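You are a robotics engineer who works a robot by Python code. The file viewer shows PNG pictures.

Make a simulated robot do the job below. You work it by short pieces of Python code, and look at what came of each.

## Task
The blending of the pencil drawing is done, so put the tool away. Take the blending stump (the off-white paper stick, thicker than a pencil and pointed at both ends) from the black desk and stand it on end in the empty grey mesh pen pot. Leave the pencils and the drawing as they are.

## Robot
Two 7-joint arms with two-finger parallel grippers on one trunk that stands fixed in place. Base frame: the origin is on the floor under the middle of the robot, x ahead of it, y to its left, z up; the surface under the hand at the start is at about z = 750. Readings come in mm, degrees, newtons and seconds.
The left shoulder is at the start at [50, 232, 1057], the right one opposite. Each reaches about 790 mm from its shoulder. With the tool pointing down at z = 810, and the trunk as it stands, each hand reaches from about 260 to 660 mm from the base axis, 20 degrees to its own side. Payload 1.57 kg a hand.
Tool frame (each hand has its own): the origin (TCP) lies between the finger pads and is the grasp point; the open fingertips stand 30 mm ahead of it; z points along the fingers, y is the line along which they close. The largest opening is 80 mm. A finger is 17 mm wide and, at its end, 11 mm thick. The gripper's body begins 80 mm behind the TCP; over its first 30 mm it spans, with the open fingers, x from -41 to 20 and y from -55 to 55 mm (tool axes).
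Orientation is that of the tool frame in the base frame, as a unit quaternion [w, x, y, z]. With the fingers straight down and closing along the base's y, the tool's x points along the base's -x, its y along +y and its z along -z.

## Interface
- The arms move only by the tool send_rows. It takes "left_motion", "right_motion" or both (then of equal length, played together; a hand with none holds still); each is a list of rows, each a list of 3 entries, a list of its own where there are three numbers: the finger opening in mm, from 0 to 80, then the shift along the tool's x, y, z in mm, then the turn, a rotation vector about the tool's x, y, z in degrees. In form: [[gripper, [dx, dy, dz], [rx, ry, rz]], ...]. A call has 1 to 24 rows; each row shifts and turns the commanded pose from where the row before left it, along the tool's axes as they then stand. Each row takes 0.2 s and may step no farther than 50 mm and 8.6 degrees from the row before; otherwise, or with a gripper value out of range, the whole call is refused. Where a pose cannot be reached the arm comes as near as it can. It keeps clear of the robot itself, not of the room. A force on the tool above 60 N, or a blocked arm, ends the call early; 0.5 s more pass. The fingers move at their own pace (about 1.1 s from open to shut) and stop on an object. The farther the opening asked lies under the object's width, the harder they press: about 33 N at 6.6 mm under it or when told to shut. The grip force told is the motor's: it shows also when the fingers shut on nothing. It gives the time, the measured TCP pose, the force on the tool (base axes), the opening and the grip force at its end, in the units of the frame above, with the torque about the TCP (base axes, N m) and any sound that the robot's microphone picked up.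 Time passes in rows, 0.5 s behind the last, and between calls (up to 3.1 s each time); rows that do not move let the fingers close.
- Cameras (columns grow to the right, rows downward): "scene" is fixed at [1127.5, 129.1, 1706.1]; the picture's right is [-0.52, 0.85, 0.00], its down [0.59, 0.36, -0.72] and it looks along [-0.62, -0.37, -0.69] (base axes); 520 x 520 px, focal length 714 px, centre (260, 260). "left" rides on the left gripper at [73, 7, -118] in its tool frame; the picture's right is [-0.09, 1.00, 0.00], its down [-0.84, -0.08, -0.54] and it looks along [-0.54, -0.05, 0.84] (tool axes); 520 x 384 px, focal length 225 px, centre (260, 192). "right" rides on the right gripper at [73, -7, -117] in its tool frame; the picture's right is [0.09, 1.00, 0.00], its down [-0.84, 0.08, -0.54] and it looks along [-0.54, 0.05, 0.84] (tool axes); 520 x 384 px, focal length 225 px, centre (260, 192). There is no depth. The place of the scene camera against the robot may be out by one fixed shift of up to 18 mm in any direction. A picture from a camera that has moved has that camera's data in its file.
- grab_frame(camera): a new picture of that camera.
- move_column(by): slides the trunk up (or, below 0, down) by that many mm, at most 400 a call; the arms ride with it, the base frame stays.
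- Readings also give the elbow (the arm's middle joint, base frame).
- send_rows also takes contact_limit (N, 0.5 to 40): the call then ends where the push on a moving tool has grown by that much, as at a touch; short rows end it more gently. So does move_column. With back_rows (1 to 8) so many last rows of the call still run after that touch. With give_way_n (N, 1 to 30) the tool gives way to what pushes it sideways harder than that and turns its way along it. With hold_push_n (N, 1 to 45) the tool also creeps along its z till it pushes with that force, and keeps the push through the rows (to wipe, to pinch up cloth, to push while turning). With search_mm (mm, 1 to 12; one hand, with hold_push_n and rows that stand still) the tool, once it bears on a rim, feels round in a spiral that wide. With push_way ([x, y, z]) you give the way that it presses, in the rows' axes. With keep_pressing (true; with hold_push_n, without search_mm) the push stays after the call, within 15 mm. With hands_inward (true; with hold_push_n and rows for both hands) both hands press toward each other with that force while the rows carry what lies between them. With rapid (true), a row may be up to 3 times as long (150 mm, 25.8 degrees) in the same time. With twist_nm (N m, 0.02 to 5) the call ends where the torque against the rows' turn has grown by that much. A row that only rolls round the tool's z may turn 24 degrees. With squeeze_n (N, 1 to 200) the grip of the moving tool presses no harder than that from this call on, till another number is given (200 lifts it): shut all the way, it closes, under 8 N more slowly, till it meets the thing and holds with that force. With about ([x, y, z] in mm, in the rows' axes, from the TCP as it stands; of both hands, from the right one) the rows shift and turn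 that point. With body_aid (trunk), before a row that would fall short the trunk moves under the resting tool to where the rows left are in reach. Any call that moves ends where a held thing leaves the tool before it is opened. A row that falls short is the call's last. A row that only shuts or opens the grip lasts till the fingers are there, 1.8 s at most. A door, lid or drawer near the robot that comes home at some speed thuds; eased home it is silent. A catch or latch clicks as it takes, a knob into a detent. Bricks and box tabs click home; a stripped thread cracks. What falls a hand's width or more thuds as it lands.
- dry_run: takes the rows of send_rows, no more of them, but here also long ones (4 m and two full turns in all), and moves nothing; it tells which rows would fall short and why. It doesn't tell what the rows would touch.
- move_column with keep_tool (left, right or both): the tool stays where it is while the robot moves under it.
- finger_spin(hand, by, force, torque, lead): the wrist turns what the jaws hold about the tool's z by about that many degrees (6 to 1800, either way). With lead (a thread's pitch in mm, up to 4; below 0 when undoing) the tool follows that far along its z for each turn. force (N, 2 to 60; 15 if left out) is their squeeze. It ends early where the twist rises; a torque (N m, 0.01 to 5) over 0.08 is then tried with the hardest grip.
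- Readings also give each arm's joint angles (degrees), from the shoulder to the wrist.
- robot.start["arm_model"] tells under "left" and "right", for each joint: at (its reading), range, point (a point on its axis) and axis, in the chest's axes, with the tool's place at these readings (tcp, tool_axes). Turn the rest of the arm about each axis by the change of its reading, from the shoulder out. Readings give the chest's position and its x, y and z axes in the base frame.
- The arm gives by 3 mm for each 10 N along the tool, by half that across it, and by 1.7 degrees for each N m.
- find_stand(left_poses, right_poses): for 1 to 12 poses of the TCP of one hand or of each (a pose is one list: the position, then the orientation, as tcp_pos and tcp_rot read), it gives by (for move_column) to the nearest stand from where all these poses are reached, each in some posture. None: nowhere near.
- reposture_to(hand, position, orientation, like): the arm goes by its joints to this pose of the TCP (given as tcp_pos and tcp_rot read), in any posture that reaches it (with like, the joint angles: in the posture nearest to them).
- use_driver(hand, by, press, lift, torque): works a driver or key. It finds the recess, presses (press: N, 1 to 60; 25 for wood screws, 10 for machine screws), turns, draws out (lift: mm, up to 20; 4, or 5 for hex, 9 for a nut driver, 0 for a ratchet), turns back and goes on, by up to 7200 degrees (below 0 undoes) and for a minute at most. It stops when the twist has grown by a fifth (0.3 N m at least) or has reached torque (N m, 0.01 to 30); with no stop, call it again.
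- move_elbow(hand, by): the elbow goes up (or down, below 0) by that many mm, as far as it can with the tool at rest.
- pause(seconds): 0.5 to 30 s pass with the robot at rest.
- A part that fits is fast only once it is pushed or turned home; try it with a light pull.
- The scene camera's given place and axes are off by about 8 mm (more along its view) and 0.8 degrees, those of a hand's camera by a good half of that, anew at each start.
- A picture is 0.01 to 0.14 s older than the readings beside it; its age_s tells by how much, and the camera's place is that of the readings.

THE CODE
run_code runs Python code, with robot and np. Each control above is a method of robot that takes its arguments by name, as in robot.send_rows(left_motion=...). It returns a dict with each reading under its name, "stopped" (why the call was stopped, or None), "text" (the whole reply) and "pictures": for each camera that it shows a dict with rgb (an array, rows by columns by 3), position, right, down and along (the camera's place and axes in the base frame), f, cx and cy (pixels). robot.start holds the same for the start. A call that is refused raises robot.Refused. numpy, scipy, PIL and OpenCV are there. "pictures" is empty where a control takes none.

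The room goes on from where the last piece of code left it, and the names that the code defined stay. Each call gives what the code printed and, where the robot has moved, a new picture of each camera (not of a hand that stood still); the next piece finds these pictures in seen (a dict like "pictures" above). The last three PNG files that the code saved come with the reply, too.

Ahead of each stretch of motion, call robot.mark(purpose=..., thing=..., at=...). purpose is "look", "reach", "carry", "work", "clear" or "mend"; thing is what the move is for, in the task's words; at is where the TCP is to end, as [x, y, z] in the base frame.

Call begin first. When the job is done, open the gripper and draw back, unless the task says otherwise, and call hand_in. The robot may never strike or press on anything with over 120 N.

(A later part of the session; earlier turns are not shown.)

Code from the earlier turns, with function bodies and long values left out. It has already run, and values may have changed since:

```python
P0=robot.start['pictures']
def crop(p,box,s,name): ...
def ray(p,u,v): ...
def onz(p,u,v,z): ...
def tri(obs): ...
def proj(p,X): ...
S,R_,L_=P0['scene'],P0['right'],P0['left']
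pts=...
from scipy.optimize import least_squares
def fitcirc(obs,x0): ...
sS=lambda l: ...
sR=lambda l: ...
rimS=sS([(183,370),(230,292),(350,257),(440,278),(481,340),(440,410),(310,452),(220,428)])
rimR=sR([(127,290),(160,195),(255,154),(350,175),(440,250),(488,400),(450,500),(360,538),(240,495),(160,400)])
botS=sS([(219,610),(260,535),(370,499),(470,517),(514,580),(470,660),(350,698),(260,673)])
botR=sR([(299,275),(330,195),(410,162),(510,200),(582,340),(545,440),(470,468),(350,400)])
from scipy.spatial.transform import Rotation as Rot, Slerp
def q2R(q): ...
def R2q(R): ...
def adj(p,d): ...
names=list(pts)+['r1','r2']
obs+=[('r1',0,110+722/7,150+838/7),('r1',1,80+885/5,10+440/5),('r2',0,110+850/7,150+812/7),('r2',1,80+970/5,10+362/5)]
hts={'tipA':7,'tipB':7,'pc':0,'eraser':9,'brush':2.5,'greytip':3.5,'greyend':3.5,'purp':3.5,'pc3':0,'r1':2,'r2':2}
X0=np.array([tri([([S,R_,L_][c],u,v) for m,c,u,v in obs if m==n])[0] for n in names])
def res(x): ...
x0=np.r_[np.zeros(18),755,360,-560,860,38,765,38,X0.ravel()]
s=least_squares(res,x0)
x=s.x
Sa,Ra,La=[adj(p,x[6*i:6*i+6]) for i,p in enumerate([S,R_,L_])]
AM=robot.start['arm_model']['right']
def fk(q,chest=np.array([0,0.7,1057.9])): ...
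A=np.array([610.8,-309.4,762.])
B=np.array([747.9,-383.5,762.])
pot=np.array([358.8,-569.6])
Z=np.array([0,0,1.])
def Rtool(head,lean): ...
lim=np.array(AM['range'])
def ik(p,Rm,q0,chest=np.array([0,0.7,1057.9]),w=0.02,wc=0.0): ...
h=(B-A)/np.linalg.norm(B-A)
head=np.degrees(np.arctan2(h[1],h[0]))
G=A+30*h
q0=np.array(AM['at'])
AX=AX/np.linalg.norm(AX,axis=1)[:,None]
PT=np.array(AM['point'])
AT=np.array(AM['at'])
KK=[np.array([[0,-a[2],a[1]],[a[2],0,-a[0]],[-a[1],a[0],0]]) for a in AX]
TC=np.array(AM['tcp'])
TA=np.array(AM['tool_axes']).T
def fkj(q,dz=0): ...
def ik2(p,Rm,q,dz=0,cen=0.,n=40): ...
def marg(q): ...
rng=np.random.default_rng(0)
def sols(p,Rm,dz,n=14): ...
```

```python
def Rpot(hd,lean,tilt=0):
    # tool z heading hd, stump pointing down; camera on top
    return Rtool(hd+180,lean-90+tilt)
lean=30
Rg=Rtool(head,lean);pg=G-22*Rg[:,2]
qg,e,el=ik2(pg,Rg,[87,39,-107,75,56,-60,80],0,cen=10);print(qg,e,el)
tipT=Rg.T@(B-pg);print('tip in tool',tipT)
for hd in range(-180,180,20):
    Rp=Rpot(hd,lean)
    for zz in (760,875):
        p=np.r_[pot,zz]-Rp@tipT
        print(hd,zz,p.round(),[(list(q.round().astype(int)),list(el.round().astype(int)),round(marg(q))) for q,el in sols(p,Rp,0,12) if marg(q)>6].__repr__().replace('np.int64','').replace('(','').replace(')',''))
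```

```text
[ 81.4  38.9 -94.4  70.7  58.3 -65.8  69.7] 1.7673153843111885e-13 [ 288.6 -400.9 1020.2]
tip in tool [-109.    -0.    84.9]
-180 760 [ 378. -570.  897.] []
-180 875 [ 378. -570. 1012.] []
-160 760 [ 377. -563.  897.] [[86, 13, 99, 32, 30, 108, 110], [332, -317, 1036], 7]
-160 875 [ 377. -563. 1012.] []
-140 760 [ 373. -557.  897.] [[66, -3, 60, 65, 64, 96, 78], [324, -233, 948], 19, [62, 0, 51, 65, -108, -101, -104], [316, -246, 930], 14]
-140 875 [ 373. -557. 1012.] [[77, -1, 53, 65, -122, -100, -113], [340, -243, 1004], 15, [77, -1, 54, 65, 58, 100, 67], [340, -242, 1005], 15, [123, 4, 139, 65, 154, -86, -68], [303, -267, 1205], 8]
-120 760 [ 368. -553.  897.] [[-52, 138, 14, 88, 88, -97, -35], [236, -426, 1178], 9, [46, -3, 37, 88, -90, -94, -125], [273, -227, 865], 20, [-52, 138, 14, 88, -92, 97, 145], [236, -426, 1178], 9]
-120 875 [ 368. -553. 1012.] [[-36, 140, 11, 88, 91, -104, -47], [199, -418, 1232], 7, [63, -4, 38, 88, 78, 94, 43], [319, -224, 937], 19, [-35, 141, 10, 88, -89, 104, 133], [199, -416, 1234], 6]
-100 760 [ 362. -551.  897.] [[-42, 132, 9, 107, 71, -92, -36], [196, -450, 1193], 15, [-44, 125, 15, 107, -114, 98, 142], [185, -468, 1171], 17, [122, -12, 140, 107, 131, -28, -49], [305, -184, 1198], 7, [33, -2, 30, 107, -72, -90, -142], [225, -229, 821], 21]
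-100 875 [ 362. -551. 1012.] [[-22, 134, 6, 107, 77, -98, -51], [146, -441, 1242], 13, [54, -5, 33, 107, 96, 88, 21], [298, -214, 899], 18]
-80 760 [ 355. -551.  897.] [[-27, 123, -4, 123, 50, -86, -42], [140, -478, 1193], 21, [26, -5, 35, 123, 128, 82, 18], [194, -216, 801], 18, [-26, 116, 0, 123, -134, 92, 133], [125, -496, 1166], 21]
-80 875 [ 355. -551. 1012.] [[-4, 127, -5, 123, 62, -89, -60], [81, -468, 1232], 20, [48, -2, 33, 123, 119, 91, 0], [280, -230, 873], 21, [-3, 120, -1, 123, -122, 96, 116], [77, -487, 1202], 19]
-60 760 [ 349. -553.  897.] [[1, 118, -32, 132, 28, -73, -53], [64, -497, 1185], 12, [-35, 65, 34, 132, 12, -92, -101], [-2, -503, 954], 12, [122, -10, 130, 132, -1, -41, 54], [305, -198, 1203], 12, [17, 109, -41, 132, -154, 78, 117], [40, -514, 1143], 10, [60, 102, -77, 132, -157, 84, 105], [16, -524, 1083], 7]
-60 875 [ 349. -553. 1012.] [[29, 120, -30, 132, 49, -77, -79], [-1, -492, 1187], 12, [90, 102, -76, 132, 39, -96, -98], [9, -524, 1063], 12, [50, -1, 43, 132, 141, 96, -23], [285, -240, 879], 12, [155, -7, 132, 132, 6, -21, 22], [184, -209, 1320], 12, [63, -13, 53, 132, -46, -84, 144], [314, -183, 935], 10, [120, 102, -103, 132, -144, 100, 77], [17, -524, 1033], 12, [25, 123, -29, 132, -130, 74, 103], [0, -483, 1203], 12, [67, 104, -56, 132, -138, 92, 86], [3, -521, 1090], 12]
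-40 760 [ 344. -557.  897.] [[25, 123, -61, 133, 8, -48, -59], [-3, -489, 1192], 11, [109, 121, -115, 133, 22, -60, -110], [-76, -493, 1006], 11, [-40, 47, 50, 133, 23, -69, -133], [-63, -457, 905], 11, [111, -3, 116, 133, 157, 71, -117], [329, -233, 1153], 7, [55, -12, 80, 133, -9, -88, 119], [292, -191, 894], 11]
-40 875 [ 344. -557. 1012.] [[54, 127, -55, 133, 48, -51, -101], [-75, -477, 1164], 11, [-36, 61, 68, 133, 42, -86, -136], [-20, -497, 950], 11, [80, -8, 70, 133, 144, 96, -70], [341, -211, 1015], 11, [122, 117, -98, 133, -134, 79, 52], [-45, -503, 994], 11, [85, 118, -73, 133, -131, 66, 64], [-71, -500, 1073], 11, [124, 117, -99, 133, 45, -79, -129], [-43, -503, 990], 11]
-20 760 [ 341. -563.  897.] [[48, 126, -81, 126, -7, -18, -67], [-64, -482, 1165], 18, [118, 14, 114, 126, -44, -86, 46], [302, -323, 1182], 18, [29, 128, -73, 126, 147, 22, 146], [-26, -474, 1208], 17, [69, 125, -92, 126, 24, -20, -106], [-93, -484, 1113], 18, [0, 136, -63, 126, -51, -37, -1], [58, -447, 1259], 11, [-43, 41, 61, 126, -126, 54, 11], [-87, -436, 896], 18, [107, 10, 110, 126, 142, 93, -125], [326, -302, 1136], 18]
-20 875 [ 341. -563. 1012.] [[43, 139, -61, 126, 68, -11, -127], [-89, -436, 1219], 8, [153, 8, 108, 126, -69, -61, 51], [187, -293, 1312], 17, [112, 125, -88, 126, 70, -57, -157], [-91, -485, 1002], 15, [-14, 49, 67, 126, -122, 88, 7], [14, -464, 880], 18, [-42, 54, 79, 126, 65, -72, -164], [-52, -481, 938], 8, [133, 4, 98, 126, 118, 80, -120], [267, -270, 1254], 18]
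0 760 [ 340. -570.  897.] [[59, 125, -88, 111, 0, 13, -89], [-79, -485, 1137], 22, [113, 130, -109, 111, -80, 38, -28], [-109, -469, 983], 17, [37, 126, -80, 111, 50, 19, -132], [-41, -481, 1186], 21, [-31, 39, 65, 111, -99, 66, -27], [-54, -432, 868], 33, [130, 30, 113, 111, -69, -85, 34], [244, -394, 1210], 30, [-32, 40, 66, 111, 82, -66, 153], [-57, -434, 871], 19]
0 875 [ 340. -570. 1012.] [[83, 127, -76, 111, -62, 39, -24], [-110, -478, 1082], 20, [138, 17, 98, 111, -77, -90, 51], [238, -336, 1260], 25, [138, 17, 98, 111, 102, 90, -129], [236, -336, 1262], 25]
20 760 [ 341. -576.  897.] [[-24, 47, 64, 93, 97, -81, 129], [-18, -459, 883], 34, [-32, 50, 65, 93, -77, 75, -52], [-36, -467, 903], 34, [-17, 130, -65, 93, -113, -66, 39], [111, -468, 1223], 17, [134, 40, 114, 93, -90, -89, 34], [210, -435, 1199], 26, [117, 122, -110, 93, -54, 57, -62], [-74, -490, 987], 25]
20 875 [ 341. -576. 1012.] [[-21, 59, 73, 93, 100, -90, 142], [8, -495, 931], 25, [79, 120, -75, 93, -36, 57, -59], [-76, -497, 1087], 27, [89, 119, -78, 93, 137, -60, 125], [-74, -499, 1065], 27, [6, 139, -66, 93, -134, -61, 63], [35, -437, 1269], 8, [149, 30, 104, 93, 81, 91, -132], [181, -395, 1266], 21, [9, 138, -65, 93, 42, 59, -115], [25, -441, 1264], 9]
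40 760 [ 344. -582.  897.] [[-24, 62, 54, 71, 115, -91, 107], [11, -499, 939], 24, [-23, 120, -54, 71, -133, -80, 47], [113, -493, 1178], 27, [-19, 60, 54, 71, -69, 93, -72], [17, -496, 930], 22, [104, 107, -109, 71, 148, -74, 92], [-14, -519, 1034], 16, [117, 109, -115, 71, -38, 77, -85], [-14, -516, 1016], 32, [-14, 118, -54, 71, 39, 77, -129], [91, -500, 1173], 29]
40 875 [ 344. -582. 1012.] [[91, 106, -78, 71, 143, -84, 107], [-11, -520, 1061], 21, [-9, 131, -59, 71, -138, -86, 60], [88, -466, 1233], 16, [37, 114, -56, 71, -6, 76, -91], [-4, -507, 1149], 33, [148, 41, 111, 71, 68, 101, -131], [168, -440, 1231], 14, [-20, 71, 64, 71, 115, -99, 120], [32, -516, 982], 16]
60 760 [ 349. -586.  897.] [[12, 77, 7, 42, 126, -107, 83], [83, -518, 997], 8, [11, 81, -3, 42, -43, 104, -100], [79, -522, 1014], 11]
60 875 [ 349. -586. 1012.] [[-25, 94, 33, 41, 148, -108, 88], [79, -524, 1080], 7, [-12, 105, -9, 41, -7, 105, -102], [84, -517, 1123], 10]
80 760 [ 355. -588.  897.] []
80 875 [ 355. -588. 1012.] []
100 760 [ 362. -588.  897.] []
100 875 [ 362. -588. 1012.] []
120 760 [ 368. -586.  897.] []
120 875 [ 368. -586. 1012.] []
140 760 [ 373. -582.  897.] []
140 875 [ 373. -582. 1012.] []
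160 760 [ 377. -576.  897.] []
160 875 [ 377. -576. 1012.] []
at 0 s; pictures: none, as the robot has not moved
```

```python
def follow(q,poses,cen=4):
    out=[];mx=0
    for p,Rm in poses:
        qn,e,el=ik2(p,Rm,q,0,cen=cen,n=12);out.append((qn,e,el));q=qn
    return out
def interp(p0,R0,p1,R1,n):
    rv=Rot.from_matrix(R0.T@R1).as_rotvec()
    return [(p0+(p1-p0)*s,R0@Rot.from_rotvec(rv*s).as_matrix()) for s in np.linspace(0,1,n+1)[1:]]
fmt=lambda q:' '.join('%4d'%round(v) for v in q)
for lean in (30,40):
  Rg=Rtool(head,lean);pg=G-22*Rg[:,2]
  qg,e,el=ik2(pg,Rg,[87,39,-107,75,56,-60,80],0,cen=10)
  tipT=Rg.T@(B-pg)
  for tilt in (0,15):
    for hd in (-140,-120,-100,-80,-60,0,20,40,60):
        Rp=Rpot(hd,lean,tilt);p1=np.r_[pot,875]-Rp@tipT;p2=np.r_[pot,760]-Rp@tipT
        pl=pg+[0,0,80]
        o=follow(qg,interp(pg,Rg,pl,Rg,2)+interp(pl,Rg,p1,Rp,20)+interp(p1,Rp,p2,Rp,4))
        Q=np.array([qg]+[a[0] for a in o])
        print(lean,tilt,hd,'err %.0f'%max(a[1] for a in o),'marg %.0f'%min(marg(q) for q in Q),'len %.0f'%np.linalg.norm(np.diff(Q,axis=0),axis=1).sum(),'maxstep %.0f'%np.abs(np.diff(Q,axis=0)).max(),'|',fmt(Q[-5]),'|',fmt(Q[-1]),o[-1][2].round())
```

```text
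30 0 -140 err 50 marg 1 len 206 maxstep 9 |  126   48 -146   65   85 -114  -47 |  111   47 -144   65   87 -114  -36 [ 251. -439. 1117.]
30 0 -120 err 30 marg 1 len 205 maxstep 7 |  135   54 -146   85   74 -114  -51 |  116   57 -139   88   70 -113  -38 [ 210. -471. 1120.]
30 0 -100 err 18 marg 1 len 222 maxstep 9 |  144   65 -146  105   60 -114  -60 |  119   69 -136  107   51 -112  -47 [ 160. -502. 1102.]
30 0 -80 err 4 marg 1 len 264 maxstep 14 |  155   84 -146  122   41 -114  -81 |  114   86 -127  123   31 -106  -65 [  90. -524. 1062.]
30 0 -60 err 0 marg 8 len 255 maxstep 12 |  118  102 -101  132   36 -100 -103 |  100  103 -112  132   20  -87  -83 [   6. -523. 1042.]
30 0 0 err 0 marg 16 len 200 maxstep 6 |   83  127  -76  111  117  -39  156 |   87  126 -100  111  122  -22  140 [-107. -481. 1063.]
30 0 20 err 0 marg 27 len 181 maxstep 7 |   93  118  -80   93  134  -61  127 |  105  120 -106   93  135  -52  113 [ -77. -495. 1018.]
30 0 40 err 0 marg 14 len 172 maxstep 8 |   91  106  -79   71  143  -84  107 |  101  107 -108   71  150  -74   91 [ -14. -519. 1039.]
30 0 60 err 0 marg 4 len 168 maxstep 5 |   89   87  -72   41  139 -111   92 |   70   88  -84   42  157  -99   73 [  81. -525. 1049.]
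30 15 -140 err 30 marg 1 len 207 maxstep 9 |  137   57 -146   70   86 -114  -47 |  119   64 -136   76   81 -112  -37 [ 182. -489. 1114.]
30 15 -120 err 11 marg 1 len 219 maxstep 8 |  145   64 -146   85   75 -114  -58 |  121   72 -132   90   67 -110  -48 [ 149. -506. 1101.]
30 15 -100 err 0 marg 1 len 237 maxstep 9 |  151   75 -142   99   62 -114  -73 |  120   81 -126  103   54 -106  -63 [ 109. -520. 1078.]
30 15 -80 err 0 marg 4 len 227 maxstep 10 |  124   88 -105  109   50 -111  -94 |  107   91 -109  113   45  -97  -81 [  64. -526. 1055.]
30 15 -60 err 0 marg 14 len 244 maxstep 11 |  117   96  -93  115   53  -99 -113 |  102  101 -103  118   43  -82  -99 [  16. -524. 1046.]
30 15 0 err 0 marg 1 len 194 maxstep 8 |   81  112  -64  102  104  -61  171 |   72  114  -82  106  105  -36  165 [ -48. -508. 1092.]
30 15 20 err 0 marg 28 len 167 maxstep 5 |   91  107  -71   90  116  -73  144 |   88  110  -91   94  122  -53  132 [ -32. -515. 1060.]
30 15 40 err 0 marg 27 len 154 maxstep 5 |   93   99  -71   76  124  -88  122 |   88  103  -91   79  133  -69  108 [   5. -523. 1059.]
30 15 60 err 0 marg 10 len 147 maxstep 5 |   98   89  -74   59  125 -105  103 |   85   93  -88   64  137  -88   89 [  55. -527. 1058.]
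40 0 -140 err 33 marg 1 len 218 maxstep 9 |  132   50 -146   67   89 -114  -45 |  115   54 -137   70   86 -113  -36 [ 222. -463. 1120.]
40 0 -120 err 14 marg 1 len 223 maxstep 8 |  141   57 -146   86   79 -114  -52 |  119   63 -135   90   71 -111  -42 [ 183. -488. 1117.]
40 0 -100 err 3 marg 1 len 240 maxstep 9 |  150   68 -146  104   66 -114  -64 |  121   75 -131  107   55 -109  -54 [ 136. -512. 1094.]
40 0 -80 err 0 marg 1 len 274 maxstep 19 |  155   85 -139  117   51 -114  -85 |  119   89 -124  120   41 -103  -72 [  75. -525. 1059.]
40 0 -60 err 0 marg 12 len 253 maxstep 11 |  114   99  -92  125   49 -102 -107 |   99  103 -103  128   36  -86  -91 [   5. -523. 1046.]
40 0 0 err 0 marg 6 len 191 maxstep 6 |   86  121  -70  108  108  -56  166 |   80  123  -90  110  110  -32  157 [ -89. -490. 1082.]
40 0 20 err 0 marg 30 len 175 maxstep 6 |   90  114  -72   91  124  -70  137 |   94  117  -96   94  128  -54  123 [ -64. -504. 1048.]
40 0 40 err 0 marg 24 len 169 maxstep 6 |   90  103  -71   72  131  -89  115 |   92  106  -96   75  140  -73   99 [ -11. -520. 1054.]
40 0 60 err 0 marg 4 len 173 maxstep 5 |   95   87  -70   47  126 -111   96 |   79   91  -85   51  143  -94   80 [  65. -526. 1057.]
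40 15 -140 err 17 marg 1 len 231 maxstep 10 |  143   61 -146   71   89 -114  -47 |  123   70 -132   79   81 -110  -39 [ 152. -504. 1108.]
40 15 -120 err 0 marg 1 len 245 maxstep 10 |  151   67 -146   84   79 -114  -61 |  124   77 -128   90   70 -107  -53 [ 126. -514. 1093.]
40 15 -100 err 0 marg 1 len 251 maxstep 11 |  149   77 -134   94   67 -114  -78 |  122   84 -122  100   61 -103  -69 [  95. -523. 1074.]
40 15 -80 err 0 marg 3 len 236 maxstep 10 |  120   87  -96  101   59 -112  -99 |  106   92 -103  107   55  -95  -87 [  61. -526. 1056.]
40 15 -60 err 0 marg 13 len 253 maxstep 10 |  113   93  -87  105   62 -102 -117 |  100   99  -96  111   57  -84 -107 [  27. -526. 1051.]
40 15 0 err 0 marg 1 len 225 maxstep 39 |   51  112  -41   96  110  -66  171 |   43  114  -58  102  112  -41  167 [ -12. -508. 1140.]
40 15 20 err 0 marg 22 len 164 maxstep 6 |   92  100  -67   87  107  -85  150 |   84  105  -83   92  112  -62  142 [  -9. -521. 1066.]
40 15 40 err 0 marg 19 len 155 maxstep 6 |   95   94  -69   76  112  -96  128 |   86  100  -84   82  121  -74  118 [  18. -525. 1062.]
40 15 60 err 0 marg 7 len 151 maxstep 5 |  101   87  -73   63  114 -108  108 |   88   93  -85   70  124  -88   97 [  55. -527. 1059.]
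at 0 s; pictures: none, as the robot has not moved
```

```python
lean=30
Rg=Rtool(head,lean);pg=G-22*Rg[:,2]
ppre=pg-60*Rg[:,2]+[0,0,55]
qpre,e,el=ik2(ppre,Rg,[87,39,-95,75,56,-60,70],0,cen=10);print(ppre,fmt(qpre),e,el)
for qq in (qpre,):
  for s_ in np.linspace(0,1,11):
    q=q0+(qq-q0)*s_;p,Rm,J,_=fkj(q);print('%.1f'%s_,p.round(),'z',Rm[:,2].round(2)*100,'elbow',J[3].round(),'wrist',J[5].round())
print('wall',onz(Sa,300,131,0),onz(Sa,130,158,0),'desk corner',onz(Sa,209,152,755),onz(Sa,0,183,755),onz(Sa,325,519,755))
def rows_to(p0,R0,poses,grips):
    rows=[]
    for (p,Rm),g in zip(poses,grips):
        rows.append([float(g),[float(v) for v in R0.T@(p-p0)],[float(v) for v in np.degrees(Rot.from_matrix(R0.T@Rm).as_rotvec())]]);p0,R0=p,Rm
    return rows
p0=np.array(robot.start['right_tcp_pos']);R0=q2R(robot.start['right_tcp_rot'])
ps=interp(p0,R0,ppre,Rg,8)+interp(ppre,Rg,pg,Rg,3)
print(robot.dry_run(right_motion=rows_to(p0,R0,ps,[40]*11))['text'])
```

```text
[ 601.1 -304.2  888. ]   93   44  -92   83   64  -79   71 2.3301000884400295e-13 [ 276.5 -420.4 1068.3]
0.0 [ 387. -429. 1018.] z [   0.    0. -100.] elbow [ 107. -481. 1205.] wrist [ 387. -429. 1228.]
0.1 [ 373. -483.  997.] z [   6.    2. -100.] elbow [  77. -501. 1174.] wrist [ 361. -488. 1206.]
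0.2 [ 364. -516.  962.] z [ 10.   6. -99.] elbow [  60. -516. 1137.] wrist [ 344. -529. 1170.]
0.3 [ 366. -528.  919.] z [ 12.  10. -99.] elbow [  58. -524. 1097.] wrist [ 341. -549. 1126.]
0.4 [ 381. -520.  876.] z [ 13.  13. -98.] elbow [  70. -526. 1059.] wrist [ 354. -548. 1082.]
0.5 [ 408. -496.  841.] z [ 13.  15. -98.] elbow [  95. -522. 1028.] wrist [ 380. -526. 1047.]
0.6 [ 444. -459.  819.] z [ 14.  13. -98.] elbow [ 130. -511. 1009.] wrist [ 414. -487. 1025.]
0.7 [ 484. -417.  812.] z [ 17.   9. -98.] elbow [ 170. -495. 1003.] wrist [ 449. -435. 1019.]
0.8 [ 525. -375.  822.] z [ 22.   0. -98.] elbow [ 211. -474. 1011.] wrist [ 478. -375. 1027.]
0.9 [ 565. -336.  847.] z [ 31. -11. -94.] elbow [ 248. -449. 1034.] wrist [ 499. -313. 1045.]
1.0 [ 601. -304.  888.] z [ 44. -24. -87.] elbow [ 276. -420. 1068.] wrist [ 509. -254. 1070.]
wall [-1070.1 -1036.1     0. ] [ -559.3 -1521.6     0. ] desk corner [  80.6 -651.8  755. ] [ 400.9 -968.5  755. ] [698.4 -34.1 755. ]
right hand would fall short: row 10, 11 (row 10: joint 1, 2 at its end (1 is at the shoulder); short by 30.0 mm and 0.0 degrees; another posture of the arm reaches the last pose; with body_aid the robot looks for a place from which the rows are in reach)
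at 0 s; pictures: scene
```

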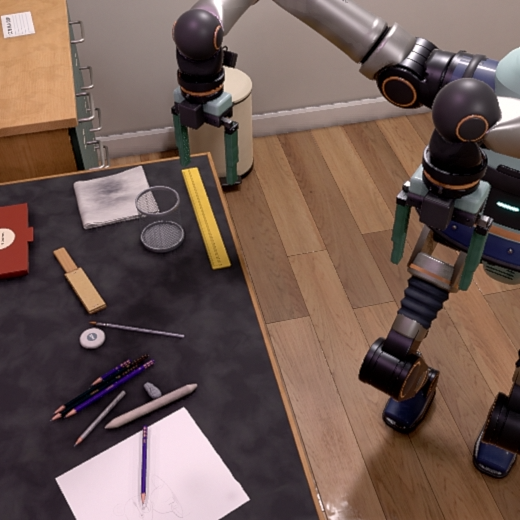

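```python
def pathstats(qa,qb):
    P=np.array([fkj(qa+(qb-qa)*s_)[0] for s_ in np.linspace(0,1,21)])
    d=P[-1]-P[0];u=d/np.linalg.norm(d);dev=np.linalg.norm((P-P[0])-np.outer((P-P[0])@u,u),axis=1).max()
    return P[:,2].min(),dev,np.linalg.norm(np.diff(P,axis=0),axis=1).sum(),np.linalg.norm(P-np.r_[pot,850],axis=1).min(),P
def selfmotion(p,Rm,q,step,n):
    out=[];prev=None
    for i in range(n):
        Jm=fkj(q)[3];v=np.linalg.svd(Jm)[2][-1]
        if prev is None: v*=np.sign(v[2])*np.sign(step)
        elif v@prev<0:v=-v
        prev=v;q,e,el=ik2(p,Rm,q+abs(step)*v)
        if e>.5 or marg(q)<2:break
        out.append((q,el))
    return out
for pw,ln in [([560,-300,980],25),([520,-330,1000],20),([480,-370,1010],10),([430,-400,1015],5)]:
    pw=np.array(pw,float);Rw=Rtool(head*ln/30,ln)
    q,e,el=ik2(pw,Rw,qpre,cen=10);print(pw,ln,e)
    for q,el in selfmotion(pw,Rw,q,-14,4)[::-1]+[(q,el)]+selfmotion(pw,Rw,q,14,3):
        print('   ',fmt(q),el.round(),'minz %.0f dev %.0f len %.0f potdist %.0f'%pathstats(q0,q)[:4])
print('self motion at start')
for q,el in selfmotion(*fkj(q0)[:2],q0,-14,16):print(fmt(q),el.round())
```

```text
[ 560. -300.  980.] 25 2.1514202705780803e-13
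     133   39 -133   88  100  -68   64 [ 234. -406. 1209.] minz 863 dev 140 len 522 potdist 111
     127   43 -124   88   94  -73   64 [ 239. -418. 1187.] minz 868 dev 138 len 502 potdist 108
     121   45 -114   88   89  -78   64 [ 244. -427. 1164.] minz 873 dev 137 len 489 potdist 103
     114   47 -104   88   84  -83   64 [ 249. -432. 1142.] minz 877 dev 136 len 481 potdist 102
     107   47  -94   88   79  -88   63 [ 255. -435. 1121.] minz 881 dev 135 len 477 potdist 98
     101   47  -84   88   74  -93   62 [ 260. -434. 1099.] minz 884 dev 136 len 476 potdist 96
      94   46  -74   88   69  -97   61 [ 266. -431. 1078.] minz 886 dev 136 len 476 potdist 94
      87   45  -64   88   64 -102   59 [ 272. -425. 1056.] minz 887 dev 137 len 479 potdist 91
[ 520. -330. 1000.] 20 5.5261443523939724e-14
     140   47 -135   92  106  -73   53 [ 198. -437. 1210.] minz 889 dev 122 len 463 potdist 122
     134   50 -125   92  100  -78   54 [ 204. -447. 1188.] minz 895 dev 118 len 442 potdist 118
     127   53 -115   92   95  -83   54 [ 209. -454. 1167.] minz 900 dev 115 len 426 potdist 117
     120   54 -105   92   91  -87   55 [ 216. -459. 1147.] minz 905 dev 113 len 417 potdist 114
     113   55  -95   92   87  -92   55 [ 222. -461. 1128.] minz 909 dev 111 len 410 potdist 114
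     105   55  -85   92   83  -96   54 [ 229. -461. 1109.] minz 913 dev 109 len 406 potdist 113
      98   54  -75   92   79 -101   53 [ 236. -459. 1090.] minz 916 dev 108 len 404 potdist 112
      91   53  -64   92   74 -105   52 [ 243. -454. 1070.] minz 918 dev 108 len 403 potdist 111
[ 480. -370. 1010.] 10 2.518385230035856e-13
     145   52 -140   88  115  -81   32 [ 173. -454. 1207.] minz 900 dev 116 len 428 potdist 124
     139   55 -130   88  110  -86   34 [ 178. -464. 1187.] minz 908 dev 109 len 404 potdist 122
     133   58 -120   88  106  -90   35 [ 184. -471. 1168.] minz 914 dev 104 len 385 potdist 121
     126   59 -109   88  101  -94   36 [ 189. -475. 1150.] minz 920 dev 100 len 372 potdist 121
     118   60  -99   88   97  -98   37 [ 195. -477. 1133.] minz 925 dev 96 len 362 potdist 120
     111   60  -88   88   94 -102   37 [ 202. -478. 1116.] minz 930 dev 93 len 355 potdist 121
     103   60  -78   88   90 -106   37 [ 209. -477. 1100.] minz 935 dev 91 len 349 potdist 122
      96   59  -68   88   86 -110   37 [ 217. -474. 1083.] minz 938 dev 90 len 345 potdist 122
[ 430. -400. 1015.] 5 7.317209384804312e-14
     153   59 -144   92  116  -89   24 [ 139. -477. 1195.] minz 915 dev 104 len 385 potdist 129
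     147   62 -134   92  111  -94   26 [ 144. -485. 1175.] minz 922 dev 96 len 359 potdist 128
     140   65 -123   92  107  -98   28 [ 150. -491. 1158.] minz 929 dev 90 len 340 potdist 129
     132   66 -113   92  104 -101   29 [ 155. -494. 1142.] minz 935 dev 85 len 325 potdist 129
     124   67 -102   92  101 -104   29 [ 161. -496. 1128.] minz 941 dev 80 len 313 potdist 131
     116   68  -92   92   98 -108   30 [ 167. -496. 1114.] minz 947 dev 76 len 303 potdist 132
     108   68  -81   92   96 -111   30 [ 173. -496. 1101.] minz 951 dev 73 len 295 potdist 135
self motion at start
 -11  126   13   94  126  -87   11 [ 103. -466. 1229.]
  -9  133    5   94  132  -82    6 [ 103. -446. 1254.]
  -9  140   -1   94  139  -77    1 [ 105. -423. 1276.]
at 0 s; pictures: none, as the robot has not moved
```

```python
from scipy.optimize import minimize
def tipsclear(q):
    p,Rm,J,_=fkj(q);d=[]
    for y in(-51,-40,40,51):
        X=p+Rm@[0,y,30];r=np.hypot(*(X[:2]-pot));d.append(np.hypot(max(r-42,0),max(X[2]-852,0)))
    return min(d)
def ev(q):
    ss=np.linspace(0,1,11);F=[fkj(q0+(q-q0)*s_) for s_ in ss];P=np.array([f[0] for f in F])
    L=np.linalg.norm(np.diff(P,axis=0),axis=1).sum();rem=np.linalg.norm(P[-1]-ppre)
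    rot=sum(np.degrees(Rot.from_matrix(F[i][1].T@F[i+1][1]).magnitude()) for i in range(10));rr=np.degrees(Rot.from_matrix(F[-1][1].T@Rg).magnitude())
    return L,rem,rot,rr,P[:,2].min(),min(P[0,2],P[-1,2])-P[:,2].min(),P
def cost(q):
    L,rem,rot,rr,mz,dip,P=ev(q)
    return L+1.15*rem+2*(rot+1.15*rr)+.5*max(0,dip-38)**2+.5*max(0,915-mz)**2+max(0,q[1]-58)**2+max(0,12-marg(q))**2+.2*max(0,30-q[0])**2
for qi in (qpre,np.array([50,45,-30,88,50,-100,50.])):
    r=minimize(cost,qi,method='BFGS',options={'maxiter':60,'eps':1e-3});q=r.x
    print(fmt(q),r.fun,np.round(ev(q)[:6]),'clear',min(tipsclear(q0+(q-q0)*s_) for s_ in np.linspace(0,1,21)))
    for s_ in np.linspace(0,1,6):
        p,Rm,J,_=fkj(q0+(q-q0)*s_);print('   ',p.round(),Rm[:,2]*100,J[3].round())
```

```text
26   59   11  115   67 -103   34 530.1796193587217 [168. 204.  37.  21. 951.   9.] clear 75.06148007999856
    [ 387. -429. 1018.] [   0.    0. -100.] [ 107. -481. 1205.]
    [ 374. -459. 1000.] [  8.6   0.8 -99.6] [  80. -509. 1154.]
    [ 373. -470.  977.] [ 18.2   2.1 -98.3] [  68. -524. 1095.]
    [ 386. -464.  959.] [ 29.2   3.8 -95.6] [  74. -525. 1034.]
    [ 410. -442.  951.] [ 41.4   5.9 -90.8] [  96. -512.  978.]
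    [ 440. -408.  960.] [ 54.4   8.4 -83.5] [ 133. -486.  933.]
  26   59   11  115   67 -103   34 530.1796192738226 [168. 204.  37.  21. 951.   9.] clear 75.06232881510604
    [ 387. -429. 1018.] [   0.    0. -100.] [ 107. -481. 1205.]
    [ 374. -459. 1000.] [  8.6   0.8 -99.6] [  80. -509. 1154.]
    [ 373. -470.  977.] [ 18.2   2.1 -98.3] [  68. -524. 1095.]
    [ 386. -464.  959.] [ 29.2   3.8 -95.6] [  74. -525. 1034.]
    [ 410. -442.  951.] [ 41.4   5.9 -90.8] [  96. -512.  978.]
    [ 440. -408.  960.] [ 54.4   8.4 -83.5] [ 133. -486.  933.]
at 0 s; pictures: none, as the robot has not moved
```

```python
def cost(q):
    L,rem,rot,rr,mz,dip,P=ev(q)
    return L+1.3*rem+2*(rot+1.3*rr)+.5*max(0,dip-30)**2+.5*max(0,935-mz)**2+max(0,q[1]-50)**2+max(0,14-marg(q))**2+.2*max(0,40-q[0])**2
r=minimize(cost,q,method='BFGS',options={'maxiter':80,'eps':1e-3});qw=r.x
print(fmt(qw),np.round(ev(qw)[:6]),'clear',min(tipsclear(q0+(qw-q0)*s_) for s_ in np.linspace(0,1,21)))
for s_ in np.linspace(0,1,6):
    p,Rm,J,_=fkj(q0+(qw-q0)*s_);print('   ',p.round(),Rm[:,2]*100,Rm[:,1]*100,J[3].round())
pw,Rw=fkj(qw)[:2]
tipT=Rg.T@(B-pg);Rp=Rpot(25,30,8);p1=np.r_[pot,880]-Rp@tipT;p2=np.r_[pot,760]-Rp@tipT;pl=pg+[0,0,80]
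for cen in(0,6):
    print('cen',cen)
    for q,e,el in follow(qw,interp(pw,Rw,ppre,Rg,4)+interp(ppre,Rg,pg,Rg,2)+interp(pg,Rg,pl,Rg,2)+interp(pl,Rg,p1,Rp,10)+interp(p1,Rp,p2,Rp,2),cen):print(fmt(q),round(e),el.round())
```

```text
36   51    2  109   60 -102   33 [248. 154.  41.  24. 935.  19.] clear 59.373755232186944
    [ 387. -429. 1018.] [   0.    0. -100.] [ -0. 100.   0.] [ 107. -481. 1205.]
    [ 375. -471.  997.] [ 10.7   1.4 -99.4] [10.7 99.4  2.5] [  76. -512. 1147.]
    [ 380. -487.  967.] [ 21.2   3.6 -97.7] [17.7 98.1  7.4] [  67. -525. 1079.]
    [ 404. -475.  942.] [ 32.3   6.3 -94.4] [21.  96.8 13.6] [  83. -521. 1012.]
    [ 443. -440.  935.] [ 44.3   9.2 -89.2] [20.9 95.7 20.3] [ 121. -499.  956.]
    [ 488. -385.  953.] [ 57.3  12.5 -81. ] [17.7 94.6 27.2] [ 173. -461.  920.]
cen 0
  42   48  -10  106   51 -102   38 0 [ 200. -446.  923.]
  48   42  -19  101   43 -102   42 0 [ 229. -425.  925.]
  54   36  -27   93   34 -103   46 0 [ 257. -397.  928.]
  59   29  -34   83   27 -102   49 0 [ 283. -365.  935.]
  54   29  -35   78   25  -94   48 0 [ 274. -363.  918.]
  52   27  -37   71   23  -84   48 0 [ 269. -356.  904.]
  55   28  -36   73   25  -90   47 0 [ 277. -358.  919.]
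  59   28  -35   74   26  -95   46 0 [ 286. -359.  935.]
  56   32  -27   79   31 -100   54 0 [ 272. -378.  931.]
  53   35  -18   84   36 -105   62 0 [ 258. -395.  926.]
  50   38   -9   87   41 -109   71 0 [ 243. -409.  922.]
  47   40    1   89   45 -113   79 0 [ 229. -420.  918.]
  43   44    8   90   53 -114   90 0 [ 208. -439.  919.]
  39   49   16   91   61 -114  101 0 [ 184. -456.  922.]
  34   52   25   91   68 -114  111 0 [ 162. -469.  923.]
  28   55   35   90   73 -114  121 0 [ 141. -478.  924.]
  23   56   44   89   77 -114  131 0 [ 123. -485.  925.]
  19   58   54   87   79 -114  141 0 [ 107. -490.  927.]
  13   50   58   90   75 -112  135 0 [ 101. -467.  887.]
   9   43   60   90   71 -109  127 0 [  90. -444.  857.]
cen 6
  43   51  -13  106   54  -99   40 0 [ 195. -456.  933.]
  51   47  -25  101   47  -99   46 0 [ 223. -439.  940.]
  57   41  -35   93   40  -99   50 0 [ 253. -415.  947.]
  63   34  -43   83   35  -99   54 0 [ 281. -384.  956.]
  59   34  -46   78   33  -91   54 0 [ 275. -382.  940.]
  56   32  -48   71   32  -82   53 0 [ 272. -374.  926.]
  60   33  -47   73   34  -86   53 0 [ 278. -378.  942.]
  64   33  -47   74   36  -91   52 0 [ 286. -380.  960.]
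  62   39  -42   79   43  -94   61 0 [ 267. -407.  961.]
  60   45  -36   84   50  -97   71 0 [ 245. -432.  964.]
  57   52  -30   87   59  -97   81 0 [ 219. -457.  969.]
  53   59  -25   89   68  -96   90 0 [ 188. -479.  977.]
  47   67  -18   90   79  -92  100 0 [ 152. -500.  989.]
  35   76  -10   91   91  -86  108 0 [ 108. -517. 1010.]
   7   79   20   91   98  -84  115 0 [  74. -522. 1013.]
   1   72   38   90   95  -92  123 0 [  67. -515.  978.]
  -3   68   51   89   95  -97  132 0 [  57. -510.  962.]
  -7   66   61   87   95  -99  142 0 [  46. -507.  953.]
 -13   59   61   90   93  -95  137 0 [  30. -492.  921.]
 -16   53   58   90   91  -89  130 0 [  15. -476.  896.]
at 0 s; pictures: none, as the robot has not moved
```

```python
qw=np.array([28,57,8,114,66,-102,36.])
pw,Rw=fkj(qw)[:2];print(pw,np.round(ev(qw)[:6]),min(tipsclear(q0+(qw-q0)*s_) for s_ in np.linspace(0,1,21)))
def show(r):
    print({k:r[k] for k in r if k.startswith('right') or k in('t','stopped','chest position')})
    global cur; cur=r
robot.mark(purpose='reach',thing='blending stump',at=[float(v) for v in pg])
r=robot.reposture_to(hand='right',position=[float(v) for v in pw],orientation=[float(v) for v in R2q(Rw)],like=[float(v) for v in qw])
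show(r);print(r['text'])
```

```text
[ 452.2 -395.7  953.2] [192. 187.  39.  22. 943.  11.] 68.27199860687784
{'stopped': None, 't': 2.3, 'right_tcp_pos': [452.2, -395.2, 952.7], 'right_tcp_rot': [0.277, 0.138, 0.946, 0.096], 'right_wrist_force': [-0.3, 0.5, 0.4], 'right_wrist_torque': [-0.04, 0.01, 0.0], 'right_width': 79.9, 'right_grip_force': 0.1, 'right_joint angles': [25.9, 70.6, 0.4, 114.2, 75.0, -88.7, 41.1], 'right_elbow': [109.8, -505.8, 978.9], 'chest position': [-0.9, 0.1, 1057.1]}
t: 2.3
left_tcp_pos: [473.9, -23.1, 1074.9]
left_tcp_rot: [0.0, -0.001, 1.0, 0.0]
left_wrist_force: [-0.1, 0.5, 0.3]
left_wrist_torque: [0.01, -0.03, 0.01]
left_width: 79.9
left_grip_force: 0.1
left_joint angles: [114.8, -4.1, -82.6, 48.9, -74.0, 109.9, -122.4]
left_elbow: [315.4, 190.4, 1182.5]
right_tcp_pos: [452.2, -395.2, 952.7]
right_tcp_rot: [0.277, 0.138, 0.946, 0.096]
right_wrist_force: [-0.3, 0.5, 0.4]
right_wrist_torque: [-0.04, 0.01, 0.0]
right_width: 79.9
right_grip_force: 0.1
right_joint angles: [25.9, 70.6, 0.4, 114.2, 75.0, -88.7, 41.1]
right_elbow: [109.8, -505.8, 978.9]
trunk travel left (down, up): [-225.0, 218.0]
chest position: [-0.9, 0.1, 1057.1]
chest axes: [[1.0, 0.0001, 0.0], [-0.0001, 1.0, 0.0001], [0.0, -0.0001, 1.0]]
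at 2 s; pictures: scene, right
```

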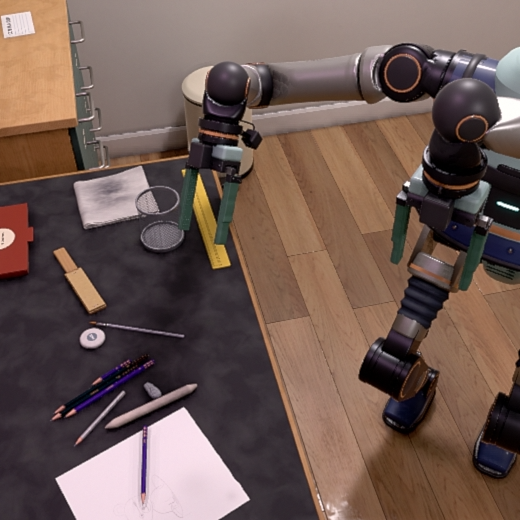

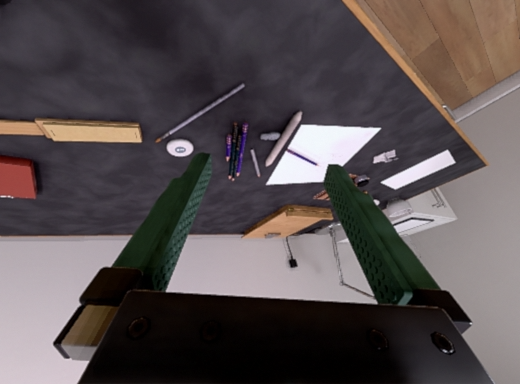

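```python
R1=seen['right'];S1=seen['scene'];st1=cur
def pose():
    return np.array(cur['right_tcp_pos']),q2R(cur['right_tcp_rot'])
crop(R1,(150,70,390,200),5,'a.png')
p0,R0=pose()
ppre=pg-45*Rg[:,2]+[0,0,30];print(ppre)
ps=interp(p0,R0,ppre,Rg,8)+interp(ppre,Rg,pg,Rg,3)
Rp=Rpot(25,30,8);p1=np.r_[pot,880]-Rp@tipT;p2=np.r_[pot,760]-Rp@tipT
ps+=interp(pg,Rg,pl,Rg,1)+interp(pl,Rg,p1,Rp,8)+interp(p1,Rp,p2,Rp,2)
print(robot.dry_run(right_motion=rows_to(p0,R0,ps,[40]*len(ps)))['text'])
for n in('tipA','tipB','pc','eraser','brush'):
    print(n,(proj(R1,x[25:].reshape(-1,3)[names.index(n)])-[150,70])*5)
```

```text
[ 607.7 -307.7  850. ]
every row is in reach
tipA [747.3 209.2]
tipB [571.8 481.3]
pc [745.8 275.2]
eraser [144.5 402.1]
brush [463.3  80.3]
at 2 s; pictures: scene, a.png
```

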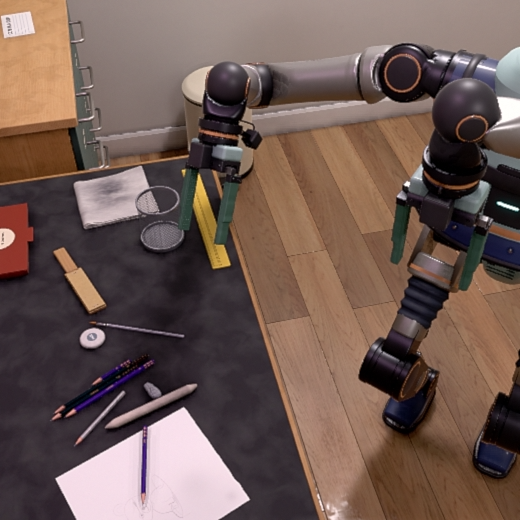

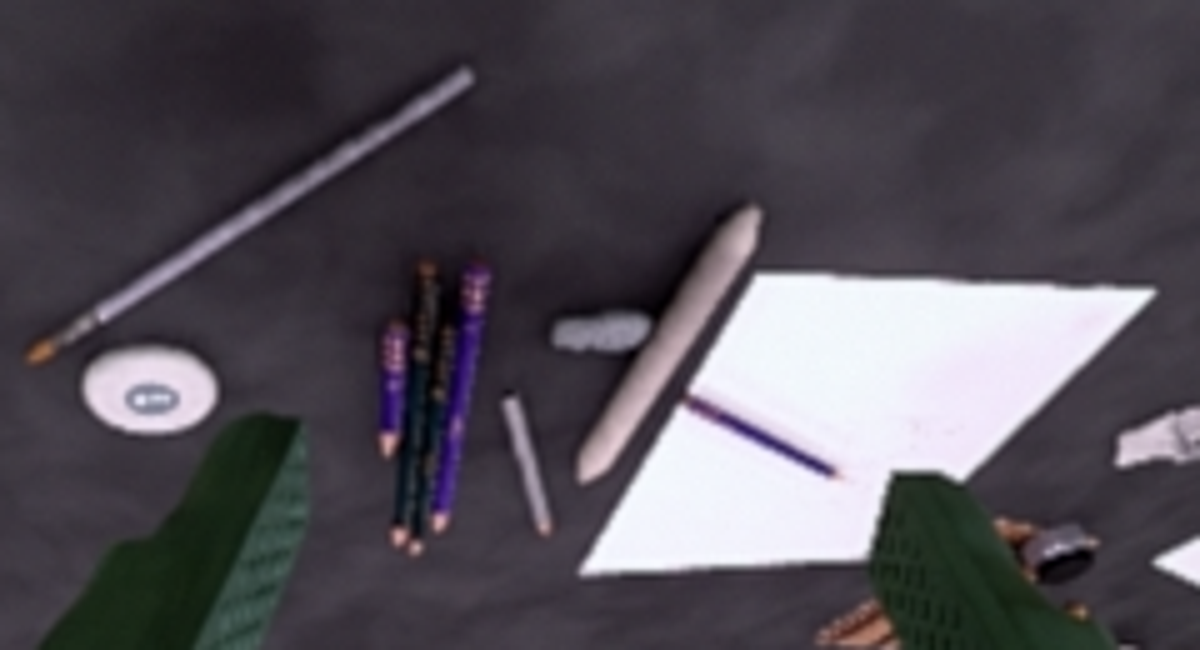

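```python
def ease(n,k=.6):
    t=np.linspace(0,1,n+1)[1:];return (1-k)*t+k*(3*t**2-2*t**3)
def seg(p0,R0,p1,R1,ss):
    rv=Rot.from_matrix(R0.T@R1).as_rotvec()
    return [(p0+(p1-p0)*s,R0@Rot.from_rotvec(rv*s).as_matrix()) for s in ss]
p0,R0=pose()
ps=seg(p0,R0,ppre,Rg,ease(8))
r=robot.send_rows(right_motion=rows_to(p0,R0,ps,np.linspace(72,34,8)));show(r)
cmd=(ppre,Rg)
```

```text
{'stopped': None, 't': 4.4, 'right_tcp_pos': [607.8, -305.8, 848.5], 'right_tcp_rot': [0.25, 0.235, 0.937, -0.061], 'right_wrist_force': [0.6, -0.4, -0.6], 'right_wrist_torque': [0.01, 0.03, -0.02], 'right_width': 34.3, 'right_grip_force': 0.1, 'right_joint angles': [58.3, 32.5, -41.6, 80.8, 31.7, -94.4, 52.4], 'right_elbow': [274.5, -380.8, 937.7], "right joints allow a turn about the tool's z of": [170.0, -240.0], 'chest position': [-1.0, 0.1, 1057.1]}
at 4 s; pictures: scene, right
```

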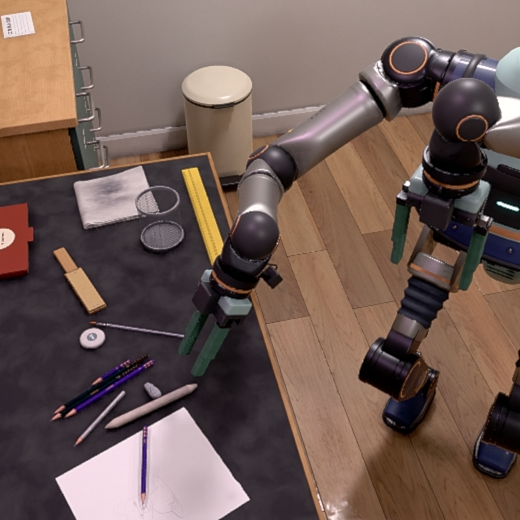

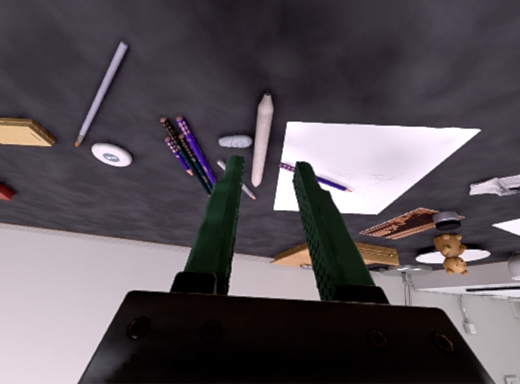

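```python
R2=seen['right'];S2=seen['scene'];st2=cur
crop(R2,(190,80,330,220),8,'a.png')
crop(R2,(60,30,220,190),6,'b.png')
crop(S2,(160,300,250,410),9,'c.png')
print({a:b for a,b in R2.items() if a!='rgb'})
```

```text
{'position': array([ 497.4, -256. ,  914. ]), 'right': array([ 0.4,  0.9, -0. ]), 'down': array([ 0.4, -0.1,  0.9]), 'along': array([ 0.8, -0.4, -0.5]), 'f': 224.7, 'cx': 260.0, 'cy': 192.0, 'age_s': 0.027}
at 4 s; pictures: a.png, b.png, c.png
```

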